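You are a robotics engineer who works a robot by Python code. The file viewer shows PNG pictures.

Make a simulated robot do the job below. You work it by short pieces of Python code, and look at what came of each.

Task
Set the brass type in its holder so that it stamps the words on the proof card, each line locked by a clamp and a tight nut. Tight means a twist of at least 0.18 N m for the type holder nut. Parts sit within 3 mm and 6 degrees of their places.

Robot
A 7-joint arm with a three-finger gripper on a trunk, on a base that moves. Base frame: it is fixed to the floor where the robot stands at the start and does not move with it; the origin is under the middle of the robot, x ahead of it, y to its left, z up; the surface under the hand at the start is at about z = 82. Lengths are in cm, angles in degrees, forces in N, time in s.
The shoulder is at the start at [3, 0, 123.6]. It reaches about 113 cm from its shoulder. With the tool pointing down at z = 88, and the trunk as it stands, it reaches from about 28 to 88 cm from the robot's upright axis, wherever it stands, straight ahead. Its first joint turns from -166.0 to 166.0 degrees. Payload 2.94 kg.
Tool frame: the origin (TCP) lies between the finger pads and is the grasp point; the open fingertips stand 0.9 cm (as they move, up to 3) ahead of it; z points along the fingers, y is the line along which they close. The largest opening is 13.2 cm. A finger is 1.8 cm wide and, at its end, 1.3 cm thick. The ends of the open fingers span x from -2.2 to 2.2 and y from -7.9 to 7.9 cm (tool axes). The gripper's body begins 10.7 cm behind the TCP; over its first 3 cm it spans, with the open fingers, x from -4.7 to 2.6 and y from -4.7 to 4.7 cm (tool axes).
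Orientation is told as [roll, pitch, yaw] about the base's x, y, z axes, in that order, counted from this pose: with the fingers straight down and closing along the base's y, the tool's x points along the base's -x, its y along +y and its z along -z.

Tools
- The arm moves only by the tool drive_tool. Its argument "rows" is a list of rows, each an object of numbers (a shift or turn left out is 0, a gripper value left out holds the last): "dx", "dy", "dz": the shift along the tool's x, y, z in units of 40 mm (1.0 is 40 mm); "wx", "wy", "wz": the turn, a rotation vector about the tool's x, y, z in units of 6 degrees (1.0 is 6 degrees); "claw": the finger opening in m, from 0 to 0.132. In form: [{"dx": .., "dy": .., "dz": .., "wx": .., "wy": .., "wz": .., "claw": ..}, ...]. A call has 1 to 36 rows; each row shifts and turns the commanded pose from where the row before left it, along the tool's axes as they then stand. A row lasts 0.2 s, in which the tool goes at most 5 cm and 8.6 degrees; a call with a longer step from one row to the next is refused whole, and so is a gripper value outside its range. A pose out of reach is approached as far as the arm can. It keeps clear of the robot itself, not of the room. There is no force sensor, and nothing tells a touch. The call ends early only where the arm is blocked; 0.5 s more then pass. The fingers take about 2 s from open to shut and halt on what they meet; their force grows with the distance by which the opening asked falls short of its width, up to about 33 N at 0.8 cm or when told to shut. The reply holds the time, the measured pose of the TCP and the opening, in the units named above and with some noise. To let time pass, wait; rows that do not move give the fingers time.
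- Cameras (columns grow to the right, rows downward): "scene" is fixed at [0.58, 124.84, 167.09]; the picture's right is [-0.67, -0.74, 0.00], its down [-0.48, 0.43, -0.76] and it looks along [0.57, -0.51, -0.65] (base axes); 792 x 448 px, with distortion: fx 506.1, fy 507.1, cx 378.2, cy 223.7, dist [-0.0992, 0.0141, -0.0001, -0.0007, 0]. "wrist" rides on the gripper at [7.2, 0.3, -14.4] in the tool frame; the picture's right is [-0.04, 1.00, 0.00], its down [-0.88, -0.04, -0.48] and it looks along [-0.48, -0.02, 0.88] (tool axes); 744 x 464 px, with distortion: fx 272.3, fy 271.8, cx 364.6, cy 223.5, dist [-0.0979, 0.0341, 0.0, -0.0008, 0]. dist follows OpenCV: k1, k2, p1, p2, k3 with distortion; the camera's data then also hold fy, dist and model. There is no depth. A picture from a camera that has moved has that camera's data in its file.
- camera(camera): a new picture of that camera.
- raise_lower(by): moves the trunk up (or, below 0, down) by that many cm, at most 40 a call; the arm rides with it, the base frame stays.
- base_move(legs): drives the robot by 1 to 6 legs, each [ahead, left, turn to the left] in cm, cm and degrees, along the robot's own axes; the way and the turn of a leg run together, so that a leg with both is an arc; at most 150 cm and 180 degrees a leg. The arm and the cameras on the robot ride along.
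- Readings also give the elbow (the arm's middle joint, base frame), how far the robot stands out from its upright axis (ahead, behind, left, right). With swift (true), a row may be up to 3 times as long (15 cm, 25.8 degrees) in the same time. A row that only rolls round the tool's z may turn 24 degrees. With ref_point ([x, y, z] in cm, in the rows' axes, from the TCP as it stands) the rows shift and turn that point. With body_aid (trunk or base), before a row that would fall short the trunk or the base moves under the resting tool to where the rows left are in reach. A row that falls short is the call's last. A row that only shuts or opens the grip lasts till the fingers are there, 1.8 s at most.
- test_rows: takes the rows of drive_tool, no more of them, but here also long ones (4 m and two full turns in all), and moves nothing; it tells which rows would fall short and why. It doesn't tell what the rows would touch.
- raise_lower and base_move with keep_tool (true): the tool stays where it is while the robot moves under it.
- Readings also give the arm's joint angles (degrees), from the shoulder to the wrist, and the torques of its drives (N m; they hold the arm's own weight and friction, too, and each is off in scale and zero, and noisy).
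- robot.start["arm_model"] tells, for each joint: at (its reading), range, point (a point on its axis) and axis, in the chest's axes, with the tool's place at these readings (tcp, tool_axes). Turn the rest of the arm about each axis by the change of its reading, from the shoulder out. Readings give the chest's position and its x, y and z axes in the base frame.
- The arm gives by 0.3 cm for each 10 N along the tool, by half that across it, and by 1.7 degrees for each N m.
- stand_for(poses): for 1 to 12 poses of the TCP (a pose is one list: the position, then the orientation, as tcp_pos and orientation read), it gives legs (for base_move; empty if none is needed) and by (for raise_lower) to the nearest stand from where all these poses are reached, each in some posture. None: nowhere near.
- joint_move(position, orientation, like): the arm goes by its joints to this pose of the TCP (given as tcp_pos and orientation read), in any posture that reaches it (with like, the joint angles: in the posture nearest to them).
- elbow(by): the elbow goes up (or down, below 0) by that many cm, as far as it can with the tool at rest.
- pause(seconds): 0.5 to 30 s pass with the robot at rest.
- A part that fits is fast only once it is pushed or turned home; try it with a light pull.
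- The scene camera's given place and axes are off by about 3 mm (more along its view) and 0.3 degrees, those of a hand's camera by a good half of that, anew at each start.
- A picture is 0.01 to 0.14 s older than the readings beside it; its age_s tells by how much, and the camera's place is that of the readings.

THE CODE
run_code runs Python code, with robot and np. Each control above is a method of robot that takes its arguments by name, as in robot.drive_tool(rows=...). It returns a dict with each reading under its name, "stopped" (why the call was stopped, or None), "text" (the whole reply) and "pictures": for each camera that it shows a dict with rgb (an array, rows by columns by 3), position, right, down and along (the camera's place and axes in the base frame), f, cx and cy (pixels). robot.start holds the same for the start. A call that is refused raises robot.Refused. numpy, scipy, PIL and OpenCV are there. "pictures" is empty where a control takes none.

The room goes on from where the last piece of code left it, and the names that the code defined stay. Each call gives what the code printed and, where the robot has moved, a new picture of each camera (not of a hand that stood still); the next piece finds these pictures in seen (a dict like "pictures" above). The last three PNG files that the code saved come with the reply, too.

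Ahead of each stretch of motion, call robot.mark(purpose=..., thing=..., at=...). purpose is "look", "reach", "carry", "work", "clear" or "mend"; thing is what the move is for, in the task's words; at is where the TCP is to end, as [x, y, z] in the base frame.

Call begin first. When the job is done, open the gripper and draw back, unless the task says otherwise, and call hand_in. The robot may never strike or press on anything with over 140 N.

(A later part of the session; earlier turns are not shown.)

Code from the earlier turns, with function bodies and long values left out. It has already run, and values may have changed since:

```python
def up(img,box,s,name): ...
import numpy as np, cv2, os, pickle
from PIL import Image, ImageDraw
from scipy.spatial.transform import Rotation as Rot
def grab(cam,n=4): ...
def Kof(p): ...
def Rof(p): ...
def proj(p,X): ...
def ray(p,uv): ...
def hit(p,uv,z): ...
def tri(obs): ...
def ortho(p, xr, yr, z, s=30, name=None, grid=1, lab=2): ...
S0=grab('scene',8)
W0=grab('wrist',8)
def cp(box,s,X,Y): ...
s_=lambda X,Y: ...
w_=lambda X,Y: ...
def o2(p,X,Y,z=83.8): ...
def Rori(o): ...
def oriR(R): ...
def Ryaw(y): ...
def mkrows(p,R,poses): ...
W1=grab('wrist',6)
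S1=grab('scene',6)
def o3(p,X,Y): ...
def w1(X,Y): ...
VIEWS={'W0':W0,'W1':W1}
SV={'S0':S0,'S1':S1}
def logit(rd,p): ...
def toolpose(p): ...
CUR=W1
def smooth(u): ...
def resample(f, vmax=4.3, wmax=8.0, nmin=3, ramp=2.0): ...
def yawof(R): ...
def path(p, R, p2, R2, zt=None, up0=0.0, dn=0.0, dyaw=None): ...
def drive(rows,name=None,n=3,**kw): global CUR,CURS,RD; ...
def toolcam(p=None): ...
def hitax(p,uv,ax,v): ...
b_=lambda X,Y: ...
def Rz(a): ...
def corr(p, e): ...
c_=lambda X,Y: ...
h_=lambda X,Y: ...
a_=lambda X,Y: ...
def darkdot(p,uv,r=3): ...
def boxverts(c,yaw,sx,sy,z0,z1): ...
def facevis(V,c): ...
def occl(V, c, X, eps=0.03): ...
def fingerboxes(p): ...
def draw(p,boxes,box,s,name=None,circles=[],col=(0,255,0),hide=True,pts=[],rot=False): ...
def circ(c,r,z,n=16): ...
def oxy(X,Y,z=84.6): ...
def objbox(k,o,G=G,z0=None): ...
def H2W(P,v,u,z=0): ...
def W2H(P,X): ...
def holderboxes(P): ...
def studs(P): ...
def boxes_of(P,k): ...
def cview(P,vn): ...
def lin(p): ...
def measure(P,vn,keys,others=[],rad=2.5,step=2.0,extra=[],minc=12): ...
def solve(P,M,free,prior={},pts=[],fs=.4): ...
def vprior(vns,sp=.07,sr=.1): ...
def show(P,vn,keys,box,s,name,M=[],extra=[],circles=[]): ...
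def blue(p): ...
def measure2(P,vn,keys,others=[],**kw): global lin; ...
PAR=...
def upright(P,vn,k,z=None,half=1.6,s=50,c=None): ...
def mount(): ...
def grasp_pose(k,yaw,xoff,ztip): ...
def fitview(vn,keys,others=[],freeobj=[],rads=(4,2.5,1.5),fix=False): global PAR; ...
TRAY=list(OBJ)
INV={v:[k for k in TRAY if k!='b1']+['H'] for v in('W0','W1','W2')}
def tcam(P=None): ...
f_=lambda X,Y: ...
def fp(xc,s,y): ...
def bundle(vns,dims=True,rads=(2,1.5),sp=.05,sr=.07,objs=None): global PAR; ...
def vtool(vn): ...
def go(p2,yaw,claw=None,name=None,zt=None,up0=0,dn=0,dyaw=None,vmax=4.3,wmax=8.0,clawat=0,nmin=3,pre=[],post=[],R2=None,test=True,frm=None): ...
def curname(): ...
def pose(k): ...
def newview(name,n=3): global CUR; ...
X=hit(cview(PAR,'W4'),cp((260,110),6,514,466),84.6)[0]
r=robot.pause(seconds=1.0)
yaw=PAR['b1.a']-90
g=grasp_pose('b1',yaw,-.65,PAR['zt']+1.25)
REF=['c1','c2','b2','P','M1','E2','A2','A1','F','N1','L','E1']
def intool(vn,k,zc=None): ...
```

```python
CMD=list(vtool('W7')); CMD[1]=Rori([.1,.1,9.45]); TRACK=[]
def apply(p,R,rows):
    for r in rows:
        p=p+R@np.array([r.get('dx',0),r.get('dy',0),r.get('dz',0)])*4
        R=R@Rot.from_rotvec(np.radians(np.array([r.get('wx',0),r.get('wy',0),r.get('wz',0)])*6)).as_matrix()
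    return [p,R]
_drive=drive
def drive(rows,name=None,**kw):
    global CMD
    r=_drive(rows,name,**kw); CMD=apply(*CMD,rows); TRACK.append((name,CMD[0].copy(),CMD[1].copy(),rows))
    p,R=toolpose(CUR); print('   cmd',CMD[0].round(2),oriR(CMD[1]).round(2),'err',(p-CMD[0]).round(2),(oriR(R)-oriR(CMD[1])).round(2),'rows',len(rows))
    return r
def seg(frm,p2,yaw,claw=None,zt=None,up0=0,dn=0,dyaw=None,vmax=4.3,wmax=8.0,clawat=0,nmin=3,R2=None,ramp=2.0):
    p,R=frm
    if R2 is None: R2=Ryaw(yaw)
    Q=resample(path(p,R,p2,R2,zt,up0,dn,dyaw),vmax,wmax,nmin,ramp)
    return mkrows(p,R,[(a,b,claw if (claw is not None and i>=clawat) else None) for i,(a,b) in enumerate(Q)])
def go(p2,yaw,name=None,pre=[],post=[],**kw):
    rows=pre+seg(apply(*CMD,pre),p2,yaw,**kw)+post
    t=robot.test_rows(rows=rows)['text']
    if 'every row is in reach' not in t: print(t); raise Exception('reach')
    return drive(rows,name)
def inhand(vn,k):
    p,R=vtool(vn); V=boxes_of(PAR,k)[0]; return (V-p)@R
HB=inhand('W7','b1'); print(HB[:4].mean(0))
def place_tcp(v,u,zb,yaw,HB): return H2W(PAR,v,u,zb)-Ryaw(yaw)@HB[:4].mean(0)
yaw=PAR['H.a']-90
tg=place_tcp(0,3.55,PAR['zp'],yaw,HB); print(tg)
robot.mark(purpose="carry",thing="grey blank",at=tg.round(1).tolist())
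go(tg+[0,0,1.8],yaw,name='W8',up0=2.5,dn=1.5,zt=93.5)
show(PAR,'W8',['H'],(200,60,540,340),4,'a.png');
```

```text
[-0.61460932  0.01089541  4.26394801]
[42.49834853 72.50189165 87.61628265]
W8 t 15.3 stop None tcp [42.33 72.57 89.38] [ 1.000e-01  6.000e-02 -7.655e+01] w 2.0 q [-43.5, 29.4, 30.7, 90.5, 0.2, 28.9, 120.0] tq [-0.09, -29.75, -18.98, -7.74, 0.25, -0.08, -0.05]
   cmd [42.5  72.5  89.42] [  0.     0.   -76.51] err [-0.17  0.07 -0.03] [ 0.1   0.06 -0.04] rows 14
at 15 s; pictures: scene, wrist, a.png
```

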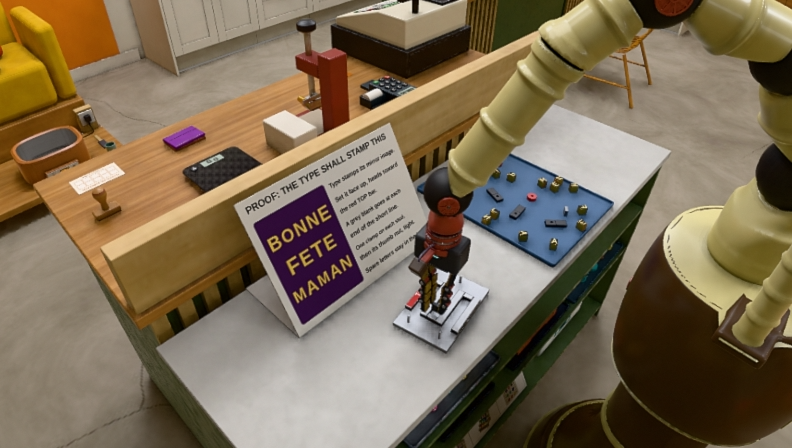

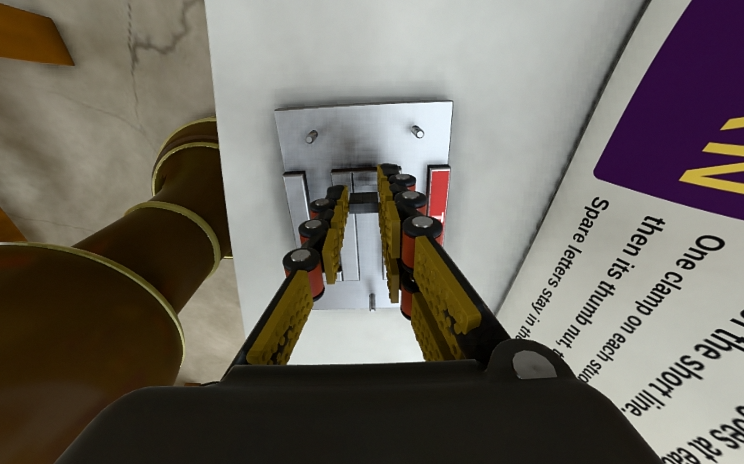

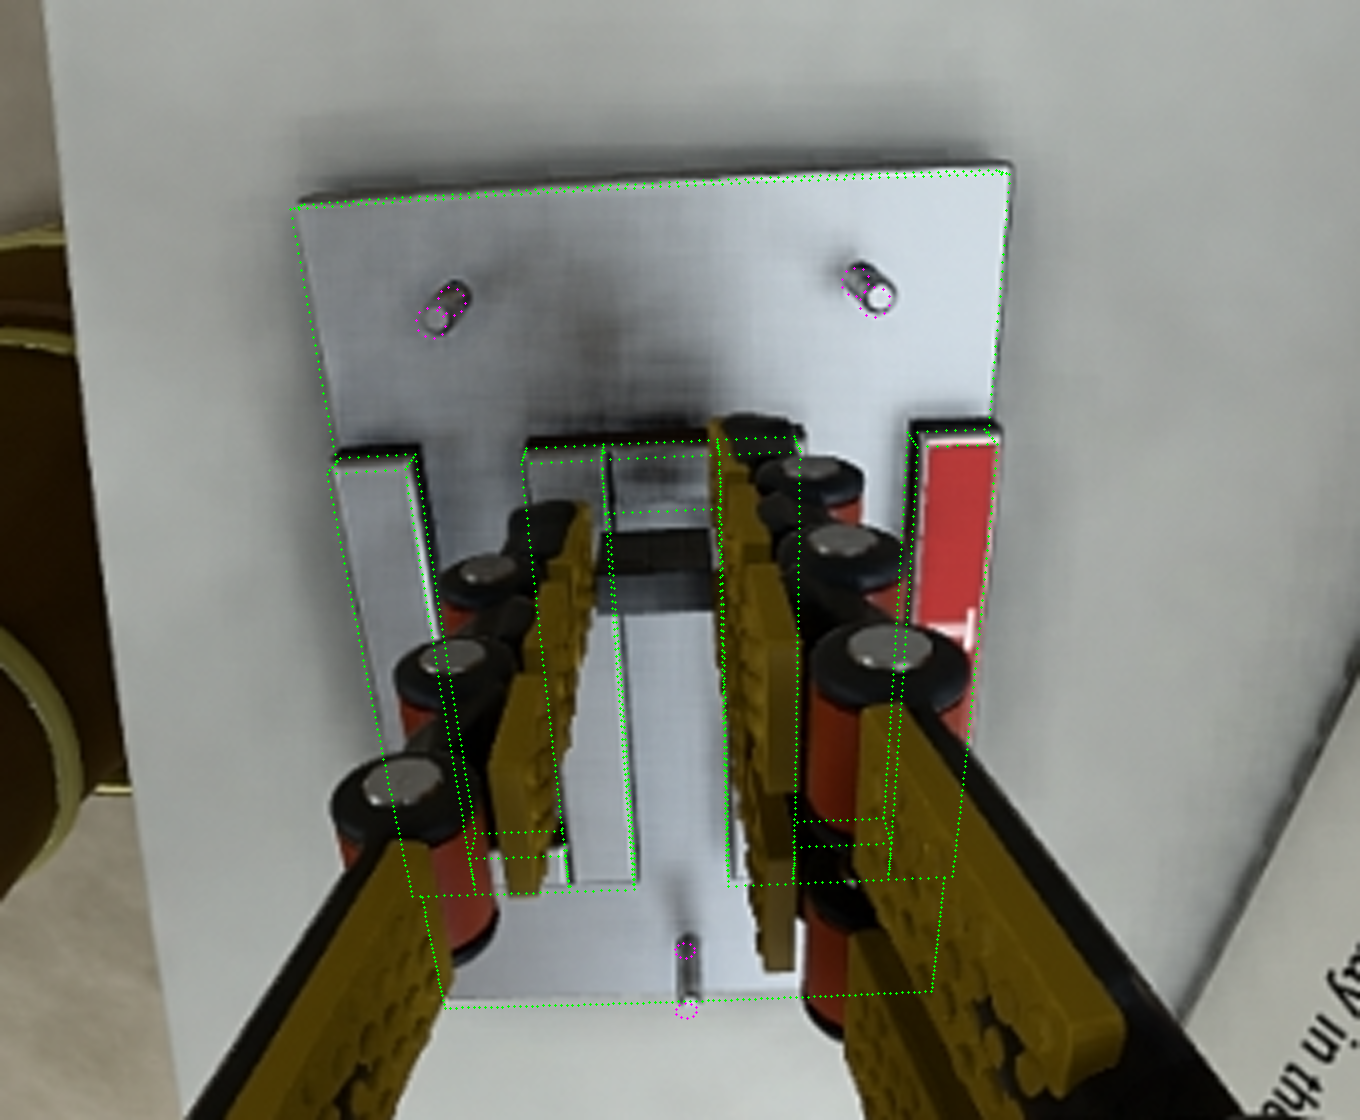

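```python
_fb=fingerboxes
def fingerboxes(p):
    w=p.get('w',13.2); tp,Rt=toolpose(p); out=[]
    for x0,x1,s in [(-1.,1.,-1),(.3,2.3,1),(-2.3,-.3,1)]:
        y0,y1=sorted([s*(w/2-.12),s*(w/2+1.9)])
        out.append(boxverts(((x0+x1)/2-.1,(y0+y1)/2-.08),0,x1-x0+.2,y1-y0,-11,3.1 if w<6 else 1.2)@Rt.T+tp)
    if p.get('held') is not None:
        V=p['held']; c=V.mean(0); out.append((c+(V-c)*1.12+[-.1,-.08,0])@Rt.T+tp)
    return out
VIEWS['W8']['held']=HB
INV['W3']=[k for k in TRAY if k!='b1']+['H']
for v in('W5','W6','W7'): INV[v]=[k for k in TRAY if k!='b1']+['H']
INV['W8']=['H']
M=fitview('W8',['H'],rads=(4,3,2))
bundle(['W0','W1','W2','W3','W5','W6','W8'])
M=measure2(PAR,'W8',['H'],rad=1.5)
def heldW(vn,HB): p,R=vtool(vn); return HB@R.T+p
def heldH(vn,HB):
    V=heldW(vn,HB); c=V[:4].mean(0); d=V[1]-V[0]
    return np.r_[W2H(PAR,c),c[2]-PAR['zp'],(np.degrees(np.arctan2(d[1],d[0]))-PAR['H.a']+90)%180-90].round(2)
fitview('W7',REF,others=['O','R','b1']); fitview('W7',['b1'],freeobj=['b1'],fix=True); HB=inhand('W7','b1'); print(HB[:4].mean(0))
print(heldH('W8',HB),vtool('W8')[0])
show(PAR,'W8',['H'],(265,90,465,240),7,'a.png',extra=[heldW('W8',HB)],M=M)
up(VIEWS['W8']['rgb'],(315,155,415,235),14,'b.png')
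```

```text
W8 rms 0.39 476.0 {'W8/0': -0.04, 'W8/1': -0.05, 'W8/2': 0.2, 'W8/3': -0.08, 'W8/4': 0.02, 'W8/5': -0.02}
rms 0.25762697075112145 7277.0
{'m0': 0.19, 'm1': -0.02, 'm2': 0.12, 'm3': -0.03, 'm4': -0.33, 'm5': 0.03, 'tipz': 2.88, 'padw': 0.88, 'H.x': 43.51, 'H.y': 68.5, 'H.a': 13.53, 'zt': 82.62, 'lh': 1.98, 'lw': 1.57, 'lz': 2.11, 'bw': 0.78, 'bz': 1.92, 'cl': 5.35, 'cw': 1.97, 'cz': 0.98, 'zp': 83.15, 'pl': 19.57, 'pw': 12.74, 'pt': 0.86, 'wl': 10.28, 'ww': 1.49, 'chw': 2.19, 'wh': 0.94, 'st': 1.06}
W0 [0.04, 0.02, -0.0, 0.01, -0.06, 0.02]
W1 [-0.02, -0.0, 0.03, -0.01, 0.01, -0.01]
W2 [0.08, 0.02, -0.02, 0.04, -0.06, -0.03]
W3 [-0.04, -0.03, -0.14, -0.05, 0.04, 0.1]
W5 [-0.06, 0.03, 0.08, -0.03, 0.06, -0.05]
W6 [0.04, -0.02, -0.01, -0.02, -0.01, -0.05]
W8 [-0.01, 0.0, 0.08, -0.01, 0.0, -0.01]
W7 rms 0.19 698.0 {'W7/0': 0.05, 'W7/1': -0.01, 'W7/2': -0.03, 'W7/3': -0.02, 'W7/4': -0.03, 'W7/5': 0.02}
W7 rms 0.38 23.0 {'b1.x': 47.66, 'b1.y': 32.87, 'b1.a': 101.22}
[-0.61013508  0.03795723  4.24926682]
[-0.17  3.62  2.07  1.69] [42.31368482 72.56445482 89.46504239]
at 15 s; pictures: a.png, b.png
```

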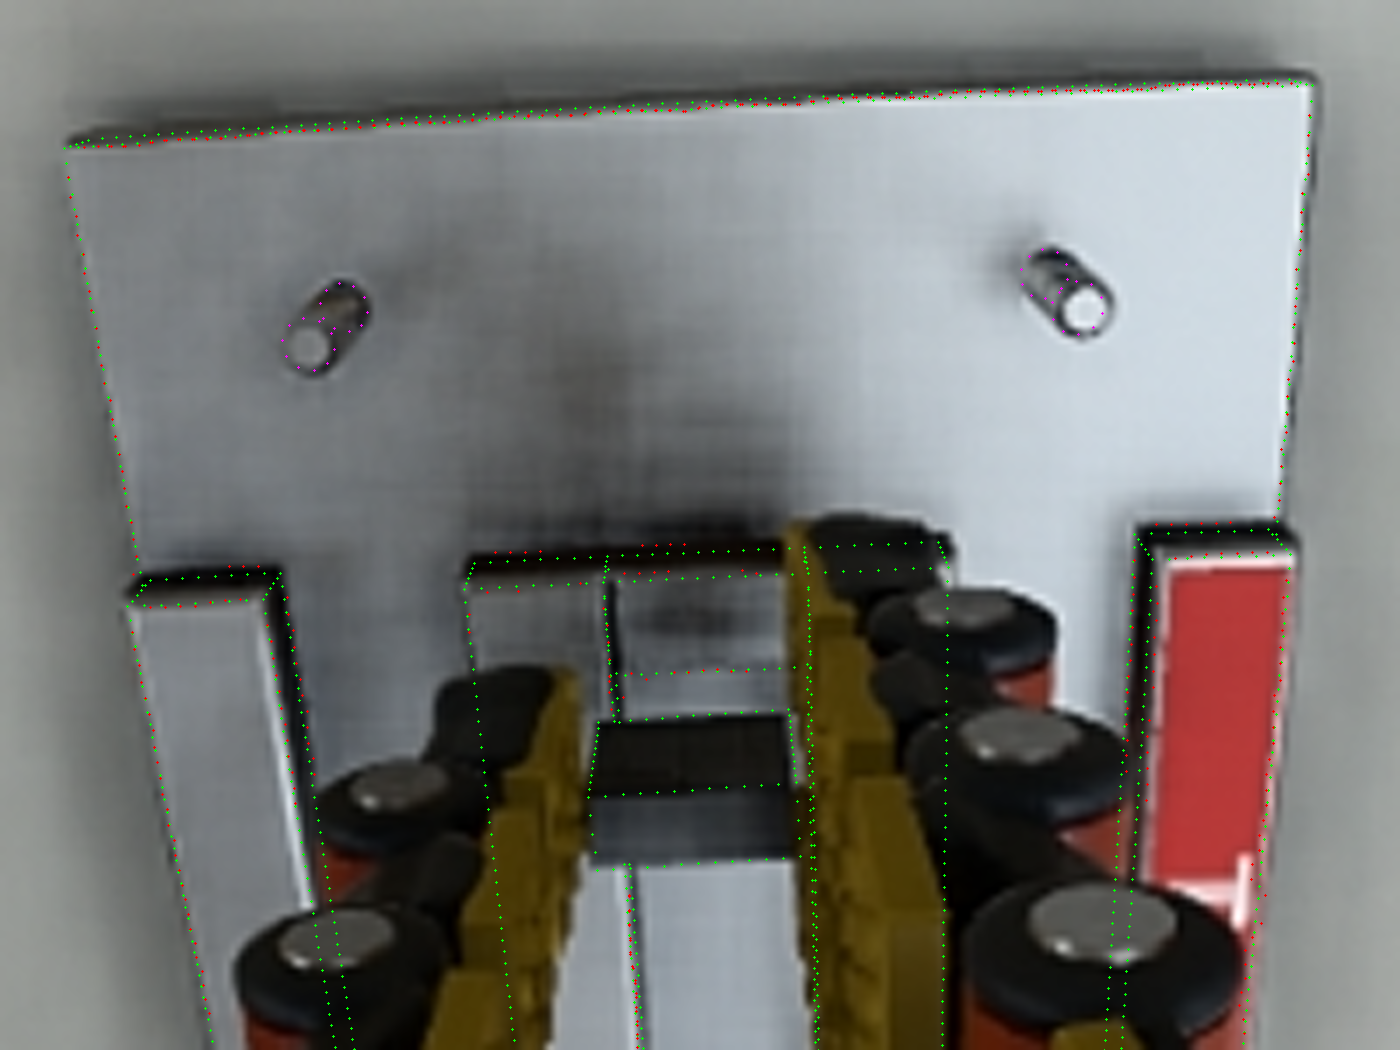

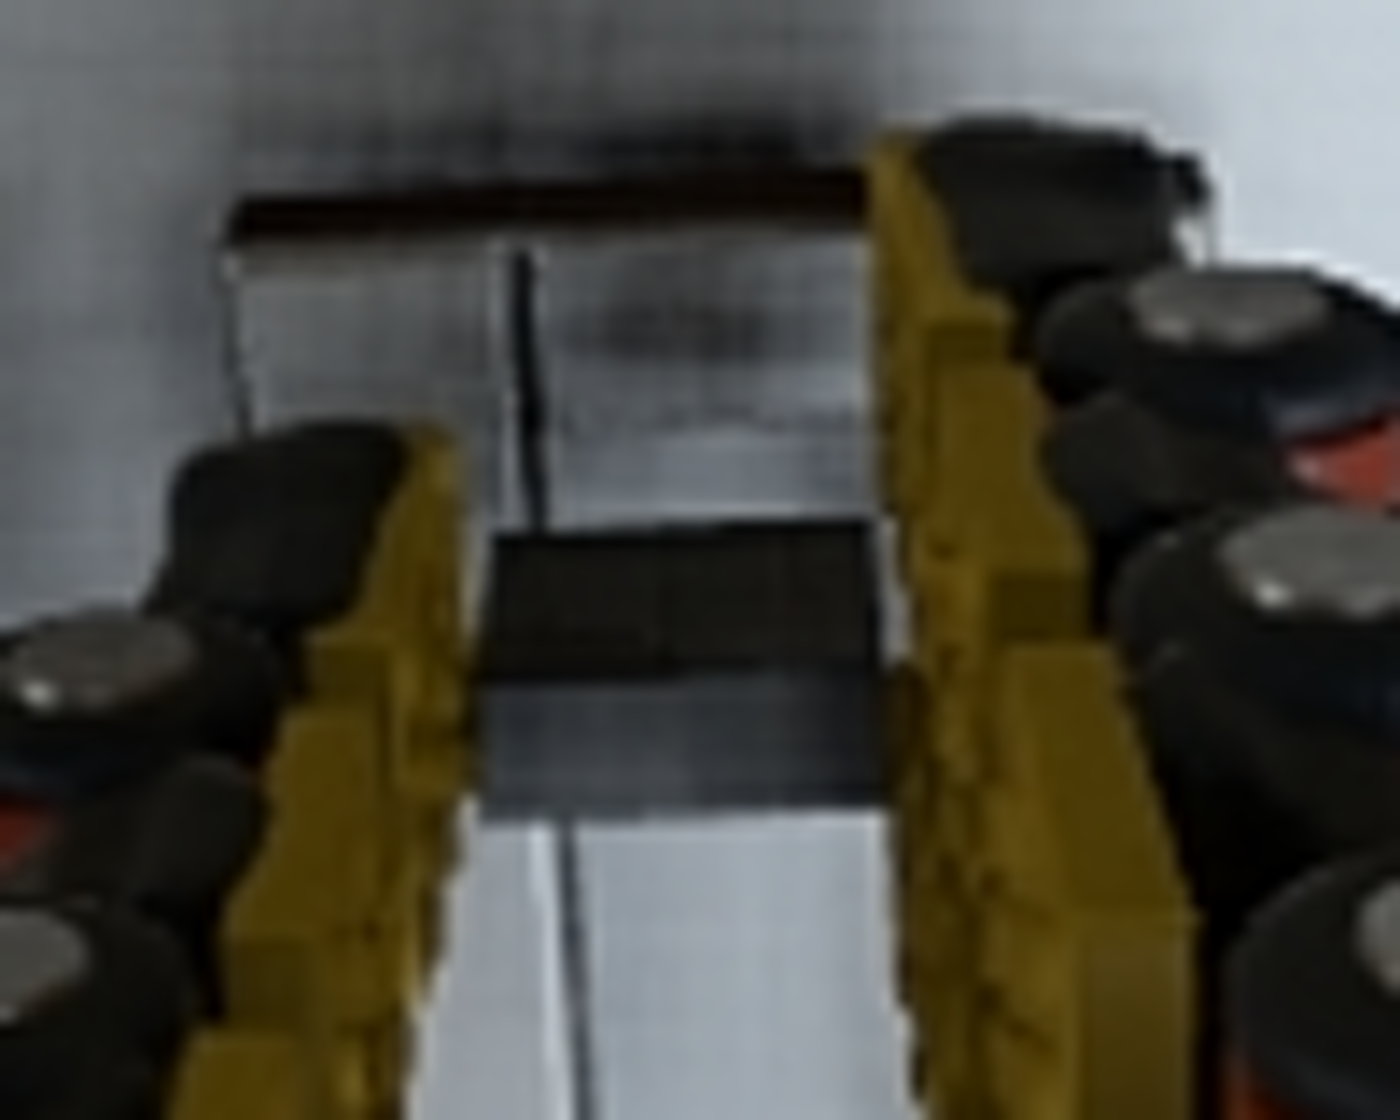

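```python
def heldbox(kind,x,zb,y=0.):
    # held part in tool axes: centre x,y and the z of its underside
    w,h={'b':(PAR['bw'],PAR['bz']),'L':(PAR['lw'],PAR['lz'])}[kind]
    V=boxverts((0,0),90,PAR['lh'],w,0,h); return np.c_[x-V[:,0],y+V[:,1],zb-V[:,2]]
HB=heldbox('b',-.61,4.25,0.01)
def dH(dv,du,dz): return Rz(PAR['H.a'])@np.array([dv,du,dz])
def rel(d,frm=None,**kw):
    frm=frm or CMD; kw.setdefault('R2',frm[1]); return seg(frm,frm[0]+d,None,**kw)
h=heldH('W8',HB); print(h)
drive(rel(dH(-h[0],3.5-h[1],1.2-h[2]),vmax=.8),'W9'); VIEWS['W9']['held']=HB; INV['W9']=['H']
M=fitview('W9',['H'],rads=(3,2,1.5)); print(heldH('W9',HB))
show(PAR,'W9',['H'],(285,110,445,240),8,'a.png',extra=[heldW('W9',HB)],M=M);
```

```text
[-0.19  3.62  2.07 -0.09]
W9 t 16.2 stop None tcp [42.65 72.51 88.44] [  0.11   0.12 -76.65] w 2.0 q [-43.2, 30.4, 30.9, 89.9, 0.3, 28.3, 119.6] tq [-0.03, -31.13, -18.86, -7.19, 0.09, -0.07, 0.03]
   cmd [42.71 72.43 88.55] [  0.     0.   -76.51] err [-0.07  0.08 -0.1 ] [ 0.11  0.12 -0.14] rows 3
W9 rms 0.34 454.0 {'W9/0': -0.01, 'W9/1': -0.02, 'W9/2': 0.1, 'W9/3': -0.04, 'W9/4': 0.01, 'W9/5': 0.02}
[ 0.1   3.47  1.15 -0.16]
at 16 s; pictures: scene, wrist, a.png
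```

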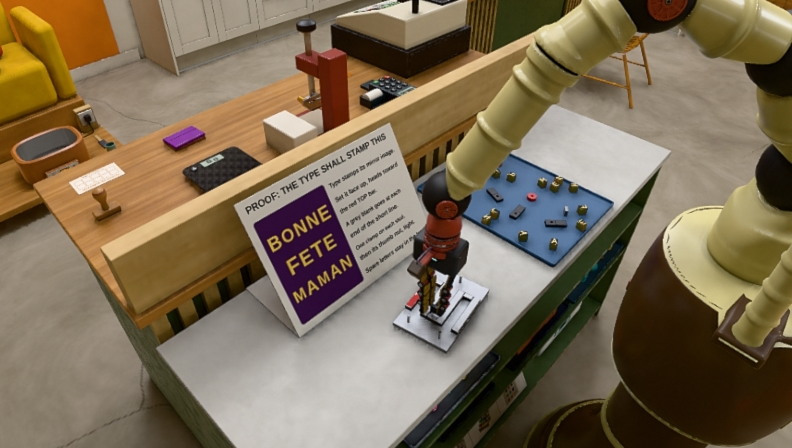

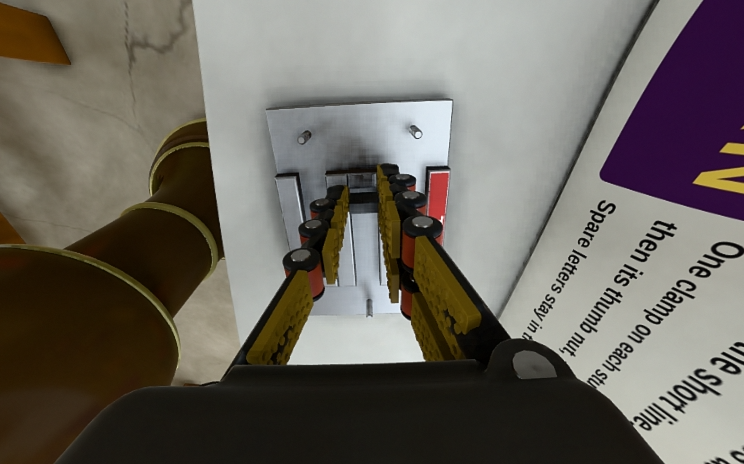

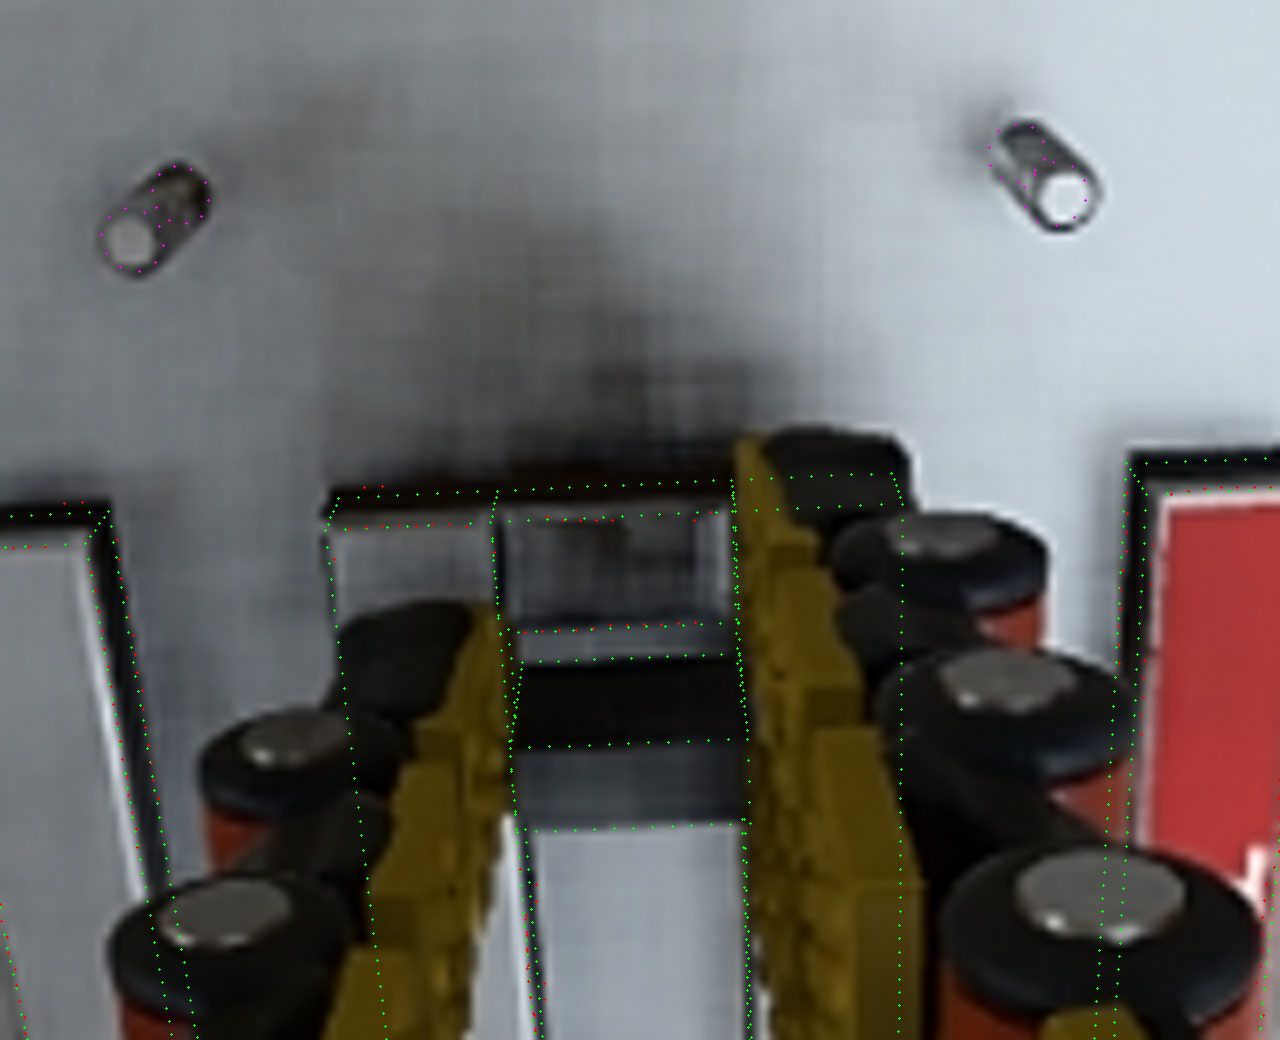

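```python
h=heldH('W9',HB)
def rowsH(ds,frm=None,claws=None):
    frm=frm or CMD; p=frm[0].copy(); Q=[]
    for i,d in enumerate(ds): p=p+dH(*d); Q.append((p,frm[1],None if claws is None else claws[i]))
    return mkrows(frm[0],frm[1],Q)
drive(rowsH([(-.06,0,-.05),(0,0,-.25),(0,.03,-.4),(0,.07,-.33)]),'W10'); VIEWS['W10']['held']=HB; INV['W10']=['H']
M=fitview('W10',['H'],rads=(3,2,1.5)); print(heldH('W10',HB))
show(PAR,'W10',['H'],(285,110,445,240),8,'a.png',extra=[heldW('W10',HB)],M=M);
```

```text
W10 t 17.4 stop None tcp [42.58 72.55 87.59] [  0.25   0.18 -76.57] w 2.0 q [-43.3, 31.3, 31.3, 89.4, 0.3, 27.5, 119.6] tq [0.32, -29.61, -17.45, -6.22, 0.22, 0.15, -0.03]
   cmd [42.63 72.51 87.52] [  0.     0.   -76.51] err [-0.05  0.03  0.07] [ 0.25  0.18 -0.06] rows 4
W10 rms 0.37 482.0 {'W10/0': -0.03, 'W10/1': -0.02, 'W10/2': 0.04, 'W10/3': -0.03, 'W10/4': 0.02, 'W10/5': -0.0}
[ 0.02  3.53  0.23 -0.1 ]
at 17 s; pictures: scene, wrist, a.png
```

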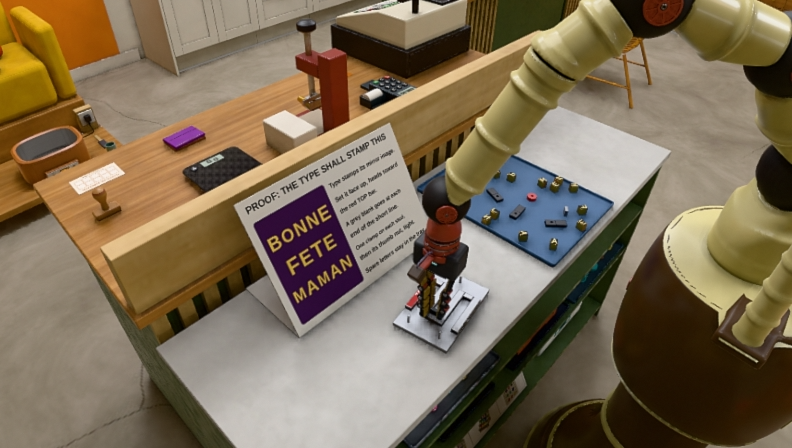

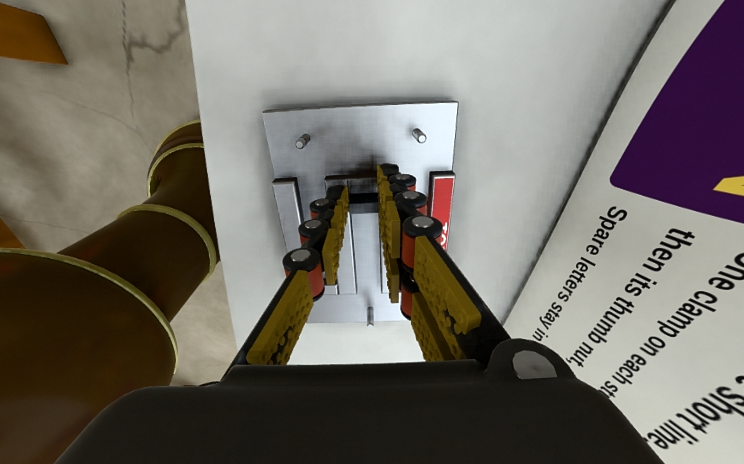

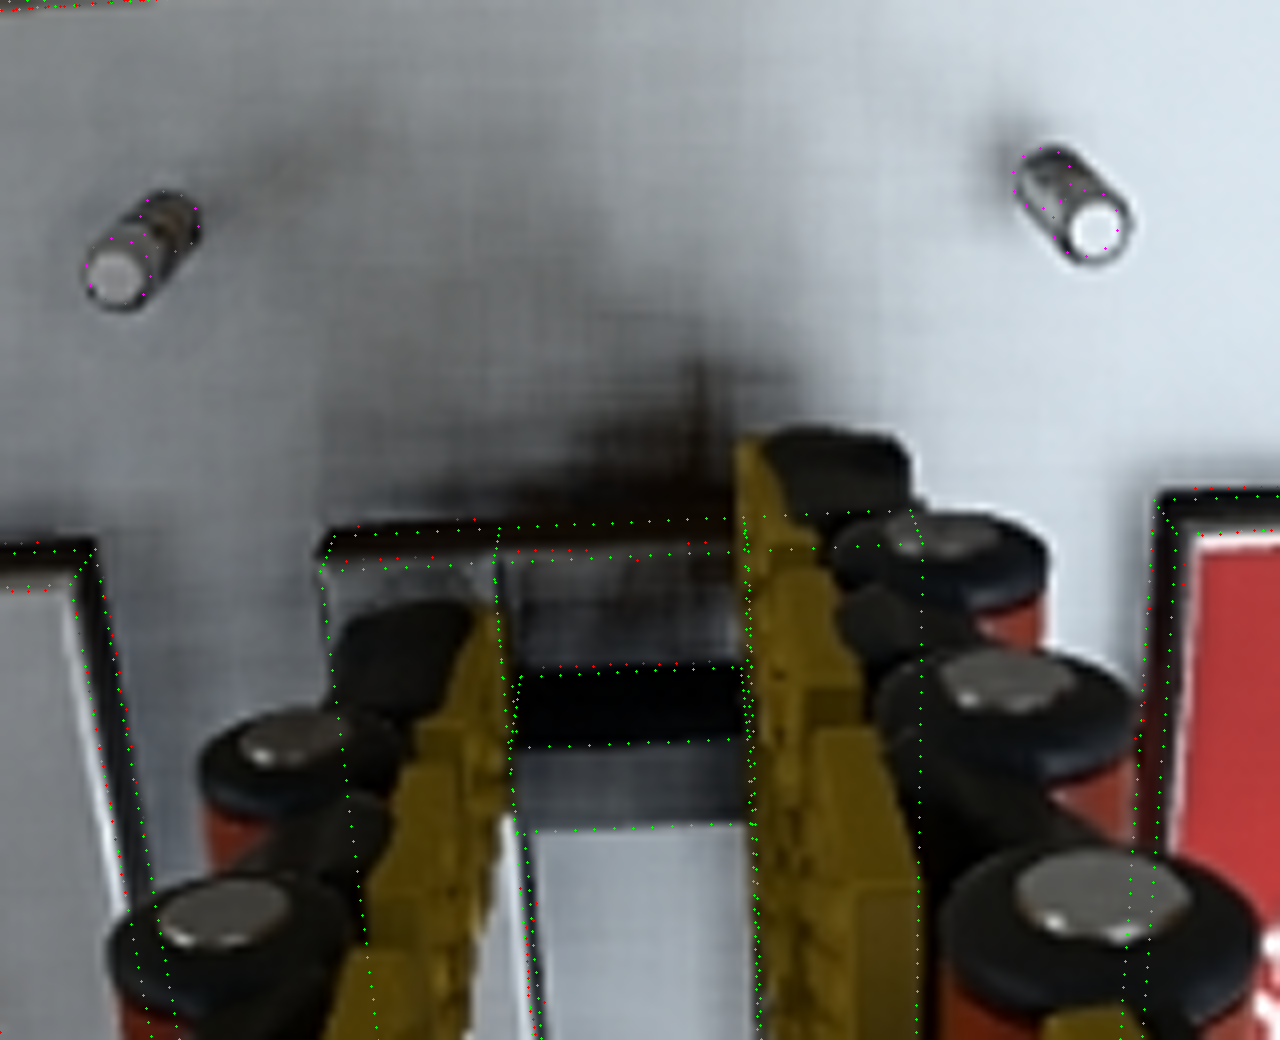

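```python
drive(rowsH([(0,.12,-.08),(0,.08,-.12)]),'W11'); VIEWS['W11']['held']=HB; INV['W11']=['H']
M=fitview('W11',['H'],rads=(3,2,1.5)); print(heldH('W11',HB))
show(PAR,'W11',['H'],(315,155,415,235),12,'a.png',extra=[heldW('W11',HB)],M=M);
```

```text
W11 t 18.2 stop None tcp [42.56 72.69 87.41] [-2.000e-02  7.000e-02 -7.657e+01] w 2.0 q [-43.5, 31.7, 31.2, 88.9, 0.1, 27.8, 120.0] tq [0.04, -28.02, -17.81, -7.42, 0.11, -0.4, 0.0]
   cmd [42.58 72.71 87.32] [  0.     0.   -76.51] err [-0.03 -0.02  0.09] [-0.02  0.07 -0.06] rows 2
W11 rms 0.37 453.0 {'W11/0': -0.03, 'W11/1': 0.02, 'W11/2': 0.04, 'W11/3': 0.02, 'W11/4': 0.02, 'W11/5': -0.01}
[ 0.03  3.73  0.05 -0.12]
at 18 s; pictures: scene, wrist, a.png
```

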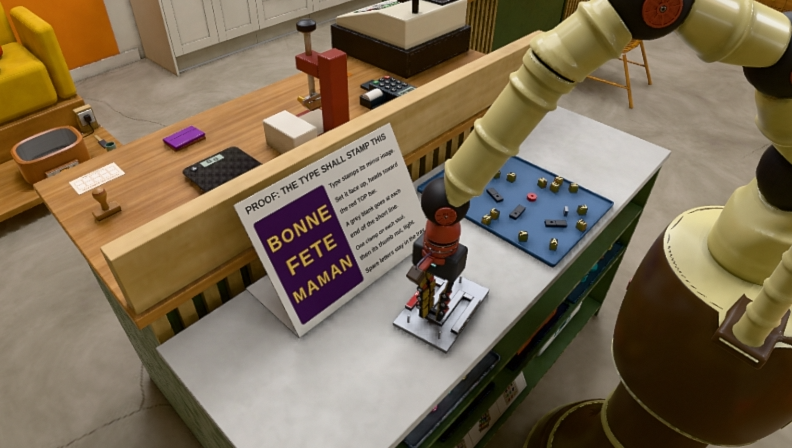

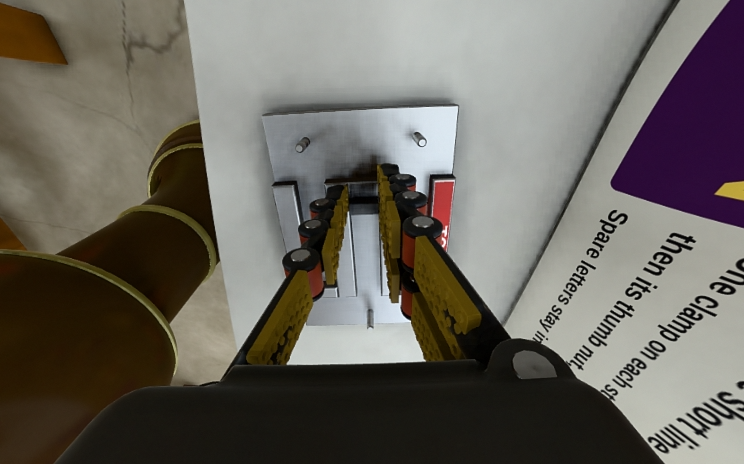

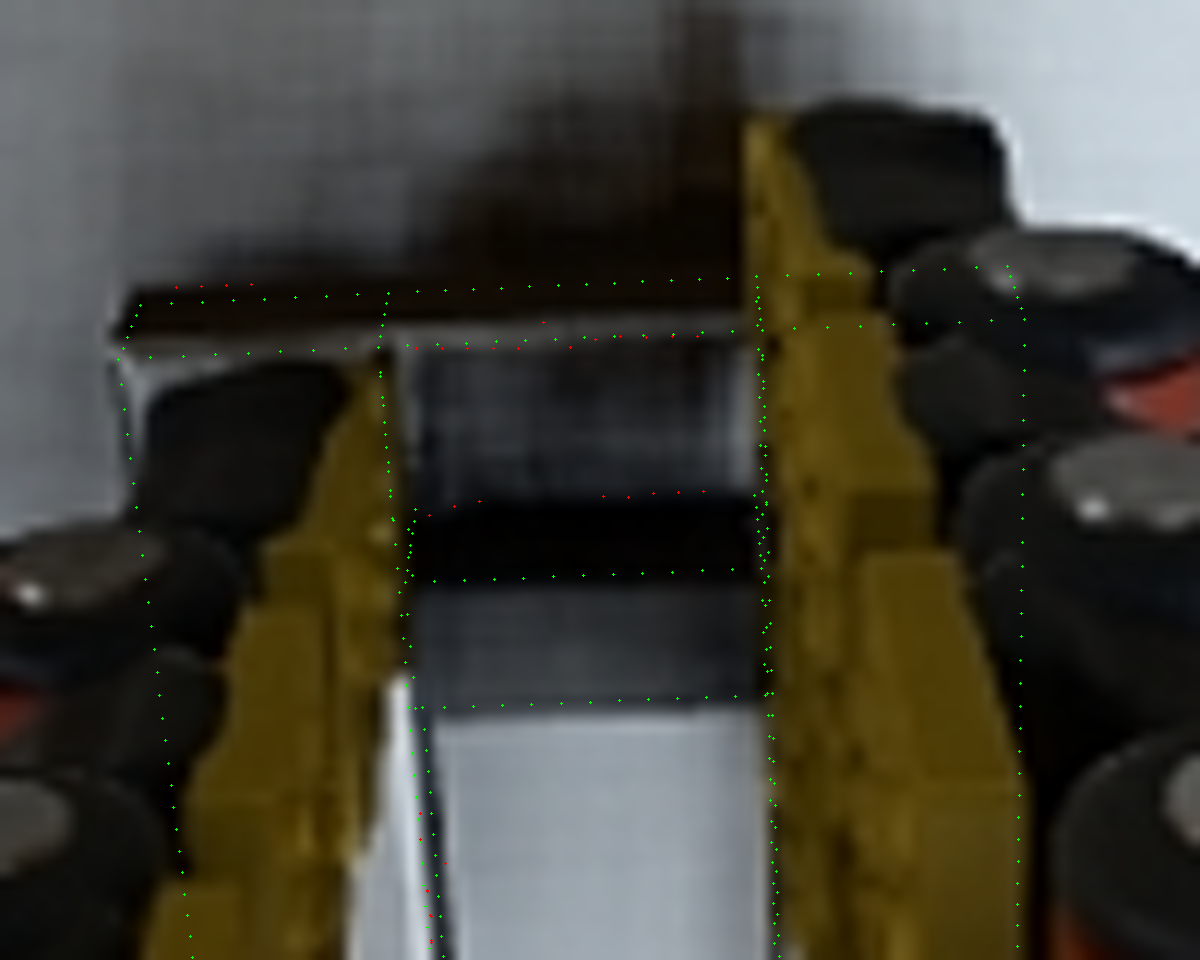

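```python
up(S0['rgb'],(80,220,240,380),6,'a.png')
up(W1['rgb'],(560,290,744,450),6,'b.png')
up(W0['rgb'],(0,290,260,464),5,'c.png')
print(hit(cview(PAR,'W0'),[(200,325),(300,319),(450,309)],82.3).round(1))
```

```text
[[ 83.6 -10.8  82.3]
 [ 81.6  16.2  82.3]
 [ 79.7  52.7  82.3]]
at 18 s; pictures: a.png, b.png, c.png
```

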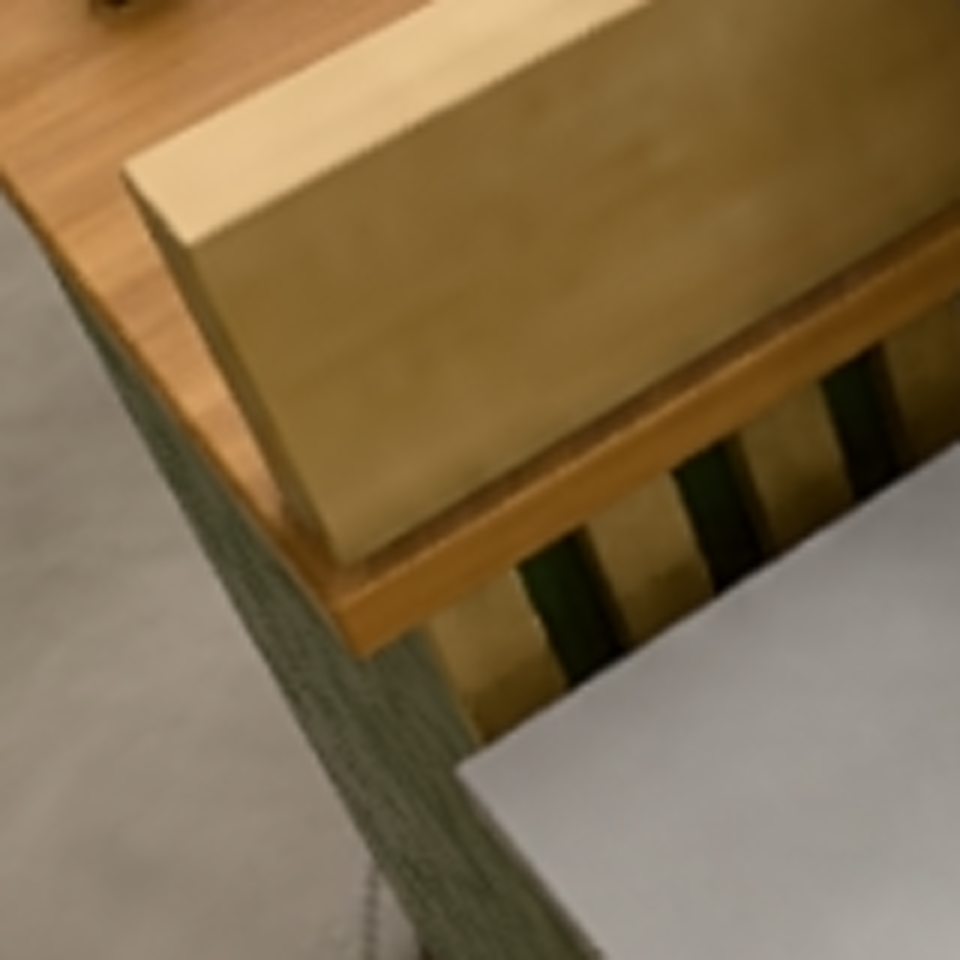

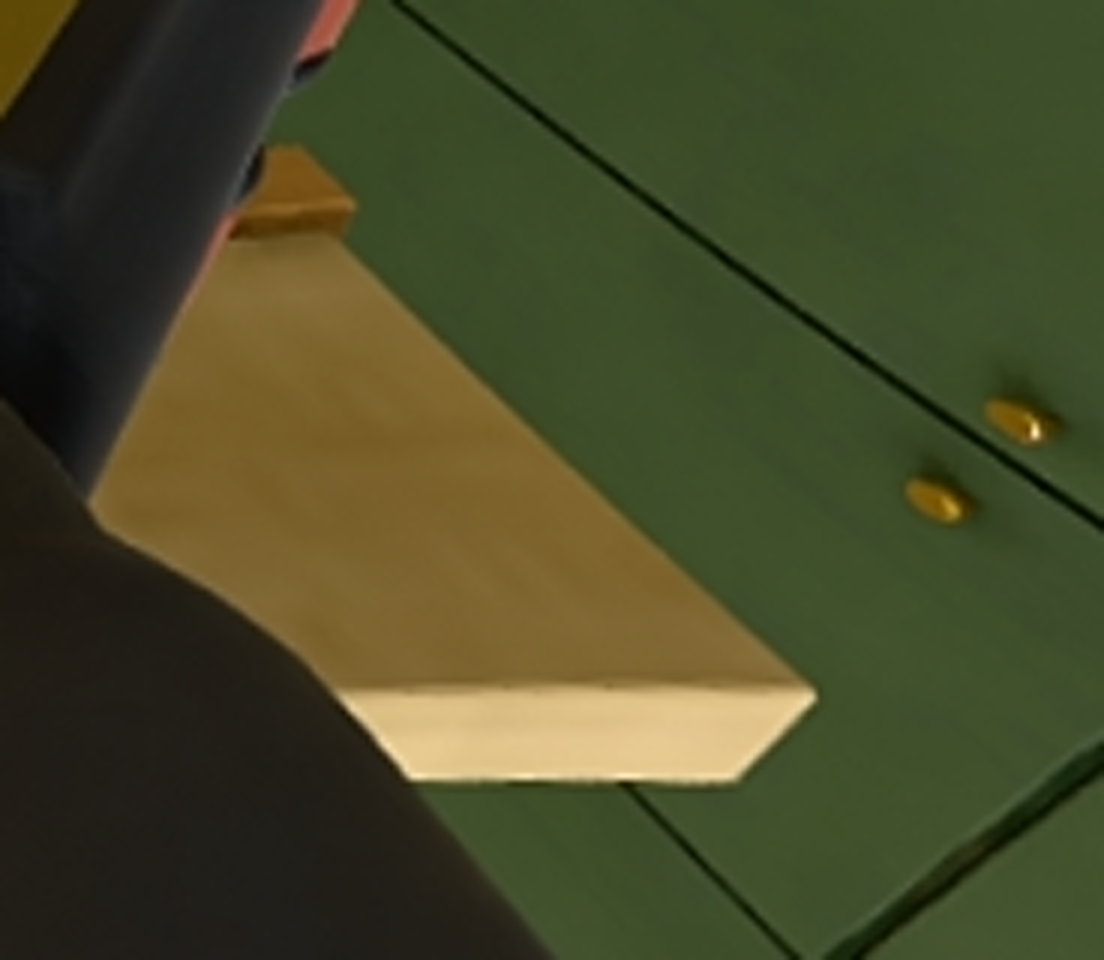

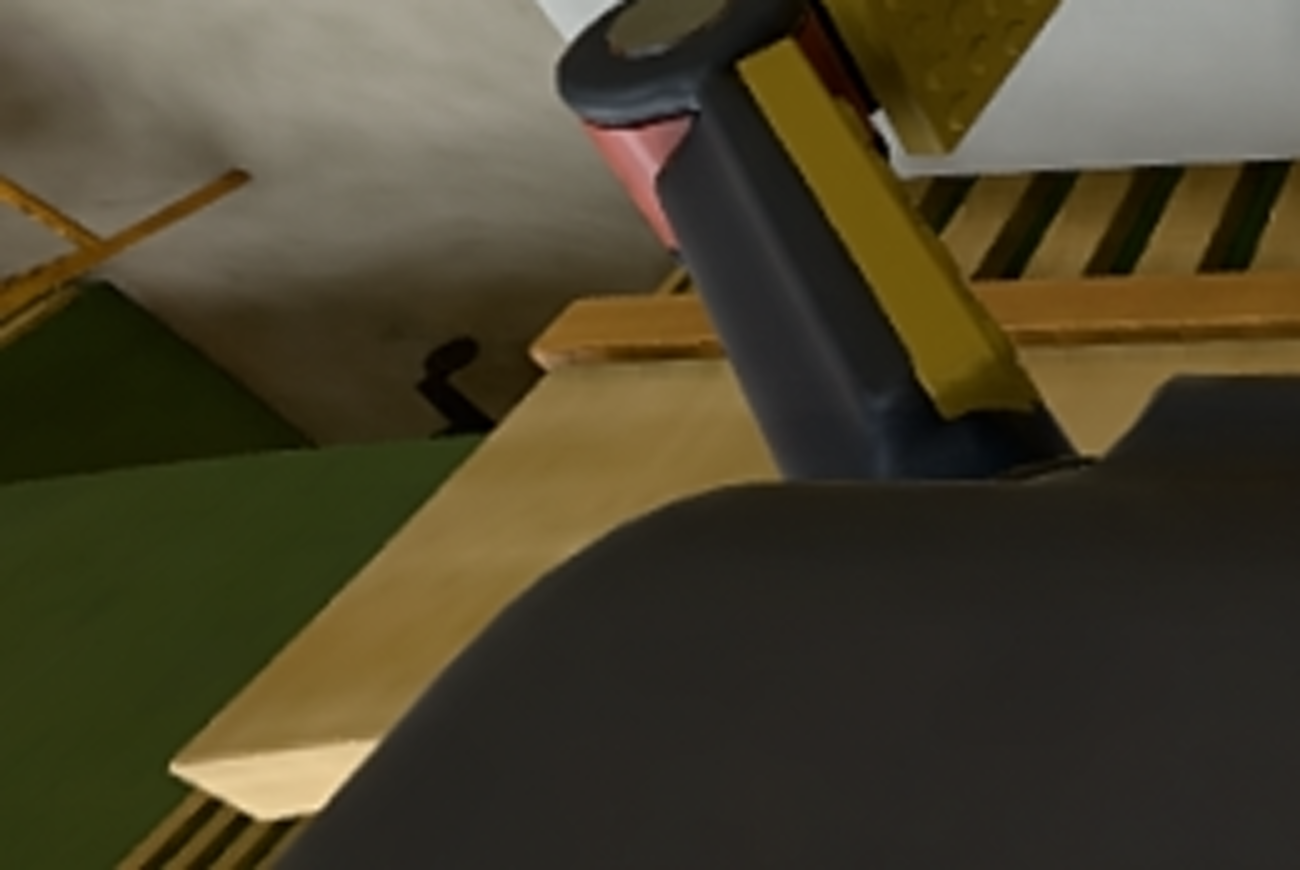

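```python
sa=lambda X,Y: cp((80,220),6,X,Y); wb=lambda X,Y: cp((560,290),6,X,Y); wc=lambda X,Y: cp((0,290),5,X,Y)
for nm,o in [('board top +y',[(S0,sa(190,247)),(cview(PAR,'W1'),wb(817,694))]),('counter edge +y',[(S0,sa(335,605)),(cview(PAR,'W1'),wb(357,205))]),('board top -y',[(S0,(549,34)),(cview(PAR,'W0'),wc(168,768))])]:
    X,r=tri(o); print(nm,X.round(1),r)
cb=hit(S0,[(300,337),(432,239),(246,288)],83.2); print(cb.round(1))
# card top corners: they stand over the mid line of the tent
d=ray(S0,[(234,205),(390,123)]); e=cb[1]-cb[0]; e/=np.linalg.norm(e)
for di,b in zip(d,cb[:2]):
    t=((b-S0['position'])@e)/(di@e); print((S0['position']+t*di).round(1))
```

```text
board top +y [ 76.4 118.9 106.5] [array([0.38, 1.41]), array([0.76, 2.  ])]
counter edge +y [ 75.4 119.7  91.8] [array([0.6 , 1.47]), array([0.25, 1.5 ])]
board top -y [ 88.5 -32.3 105.9] [array([-0.78,  1.56]), array([-5.68,  4.04])]
[[57.7 94.9 83.2]
 [60.3 53.5 83.2]
 [76.7 96.2 83.2]]
[ 73.2  95.9 108.7]
[ 75.1  54.4 109.5]
at 18 s; pictures: none, as the robot has not moved
```

```python
def tbox(p,R,x0,x1,y0,y1,z0,z1): return boxverts(((x0+x1)/2,(y0+y1)/2),0,x1-x0,y1-y0,z0,z1)@R.T+p
p,R=toolpose(VIEWS['W1'])
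a=draw(S1,[tbox(p,R,-4.7,2.6,-4.7,4.7,-13.7,-10.7),tbox(p,R,-4.7,2.6,-5.5,5.5,-18,-13.7),tbox(p,R,6,10,-1.5,2,-18,-14)],(450,40,590,240),5,hide=False)
S11=grab('scene',4); SV['S11']=S11; p,R=toolpose(VIEWS['W11'])
b=draw(S11,[tbox(p,R,-4.7,2.6,-4.7,4.7,-13.7,-10.7),tbox(p,R,-4.7,2.6,-5.5,5.5,-18,-13.7),tbox(p,R,6,10,-1.5,2,-18,-14)],(370,160,510,360),5,hide=False)
Image.fromarray(np.hstack([a,b])).save('a.png')
```

```text
at 18 s; pictures: a.png
```

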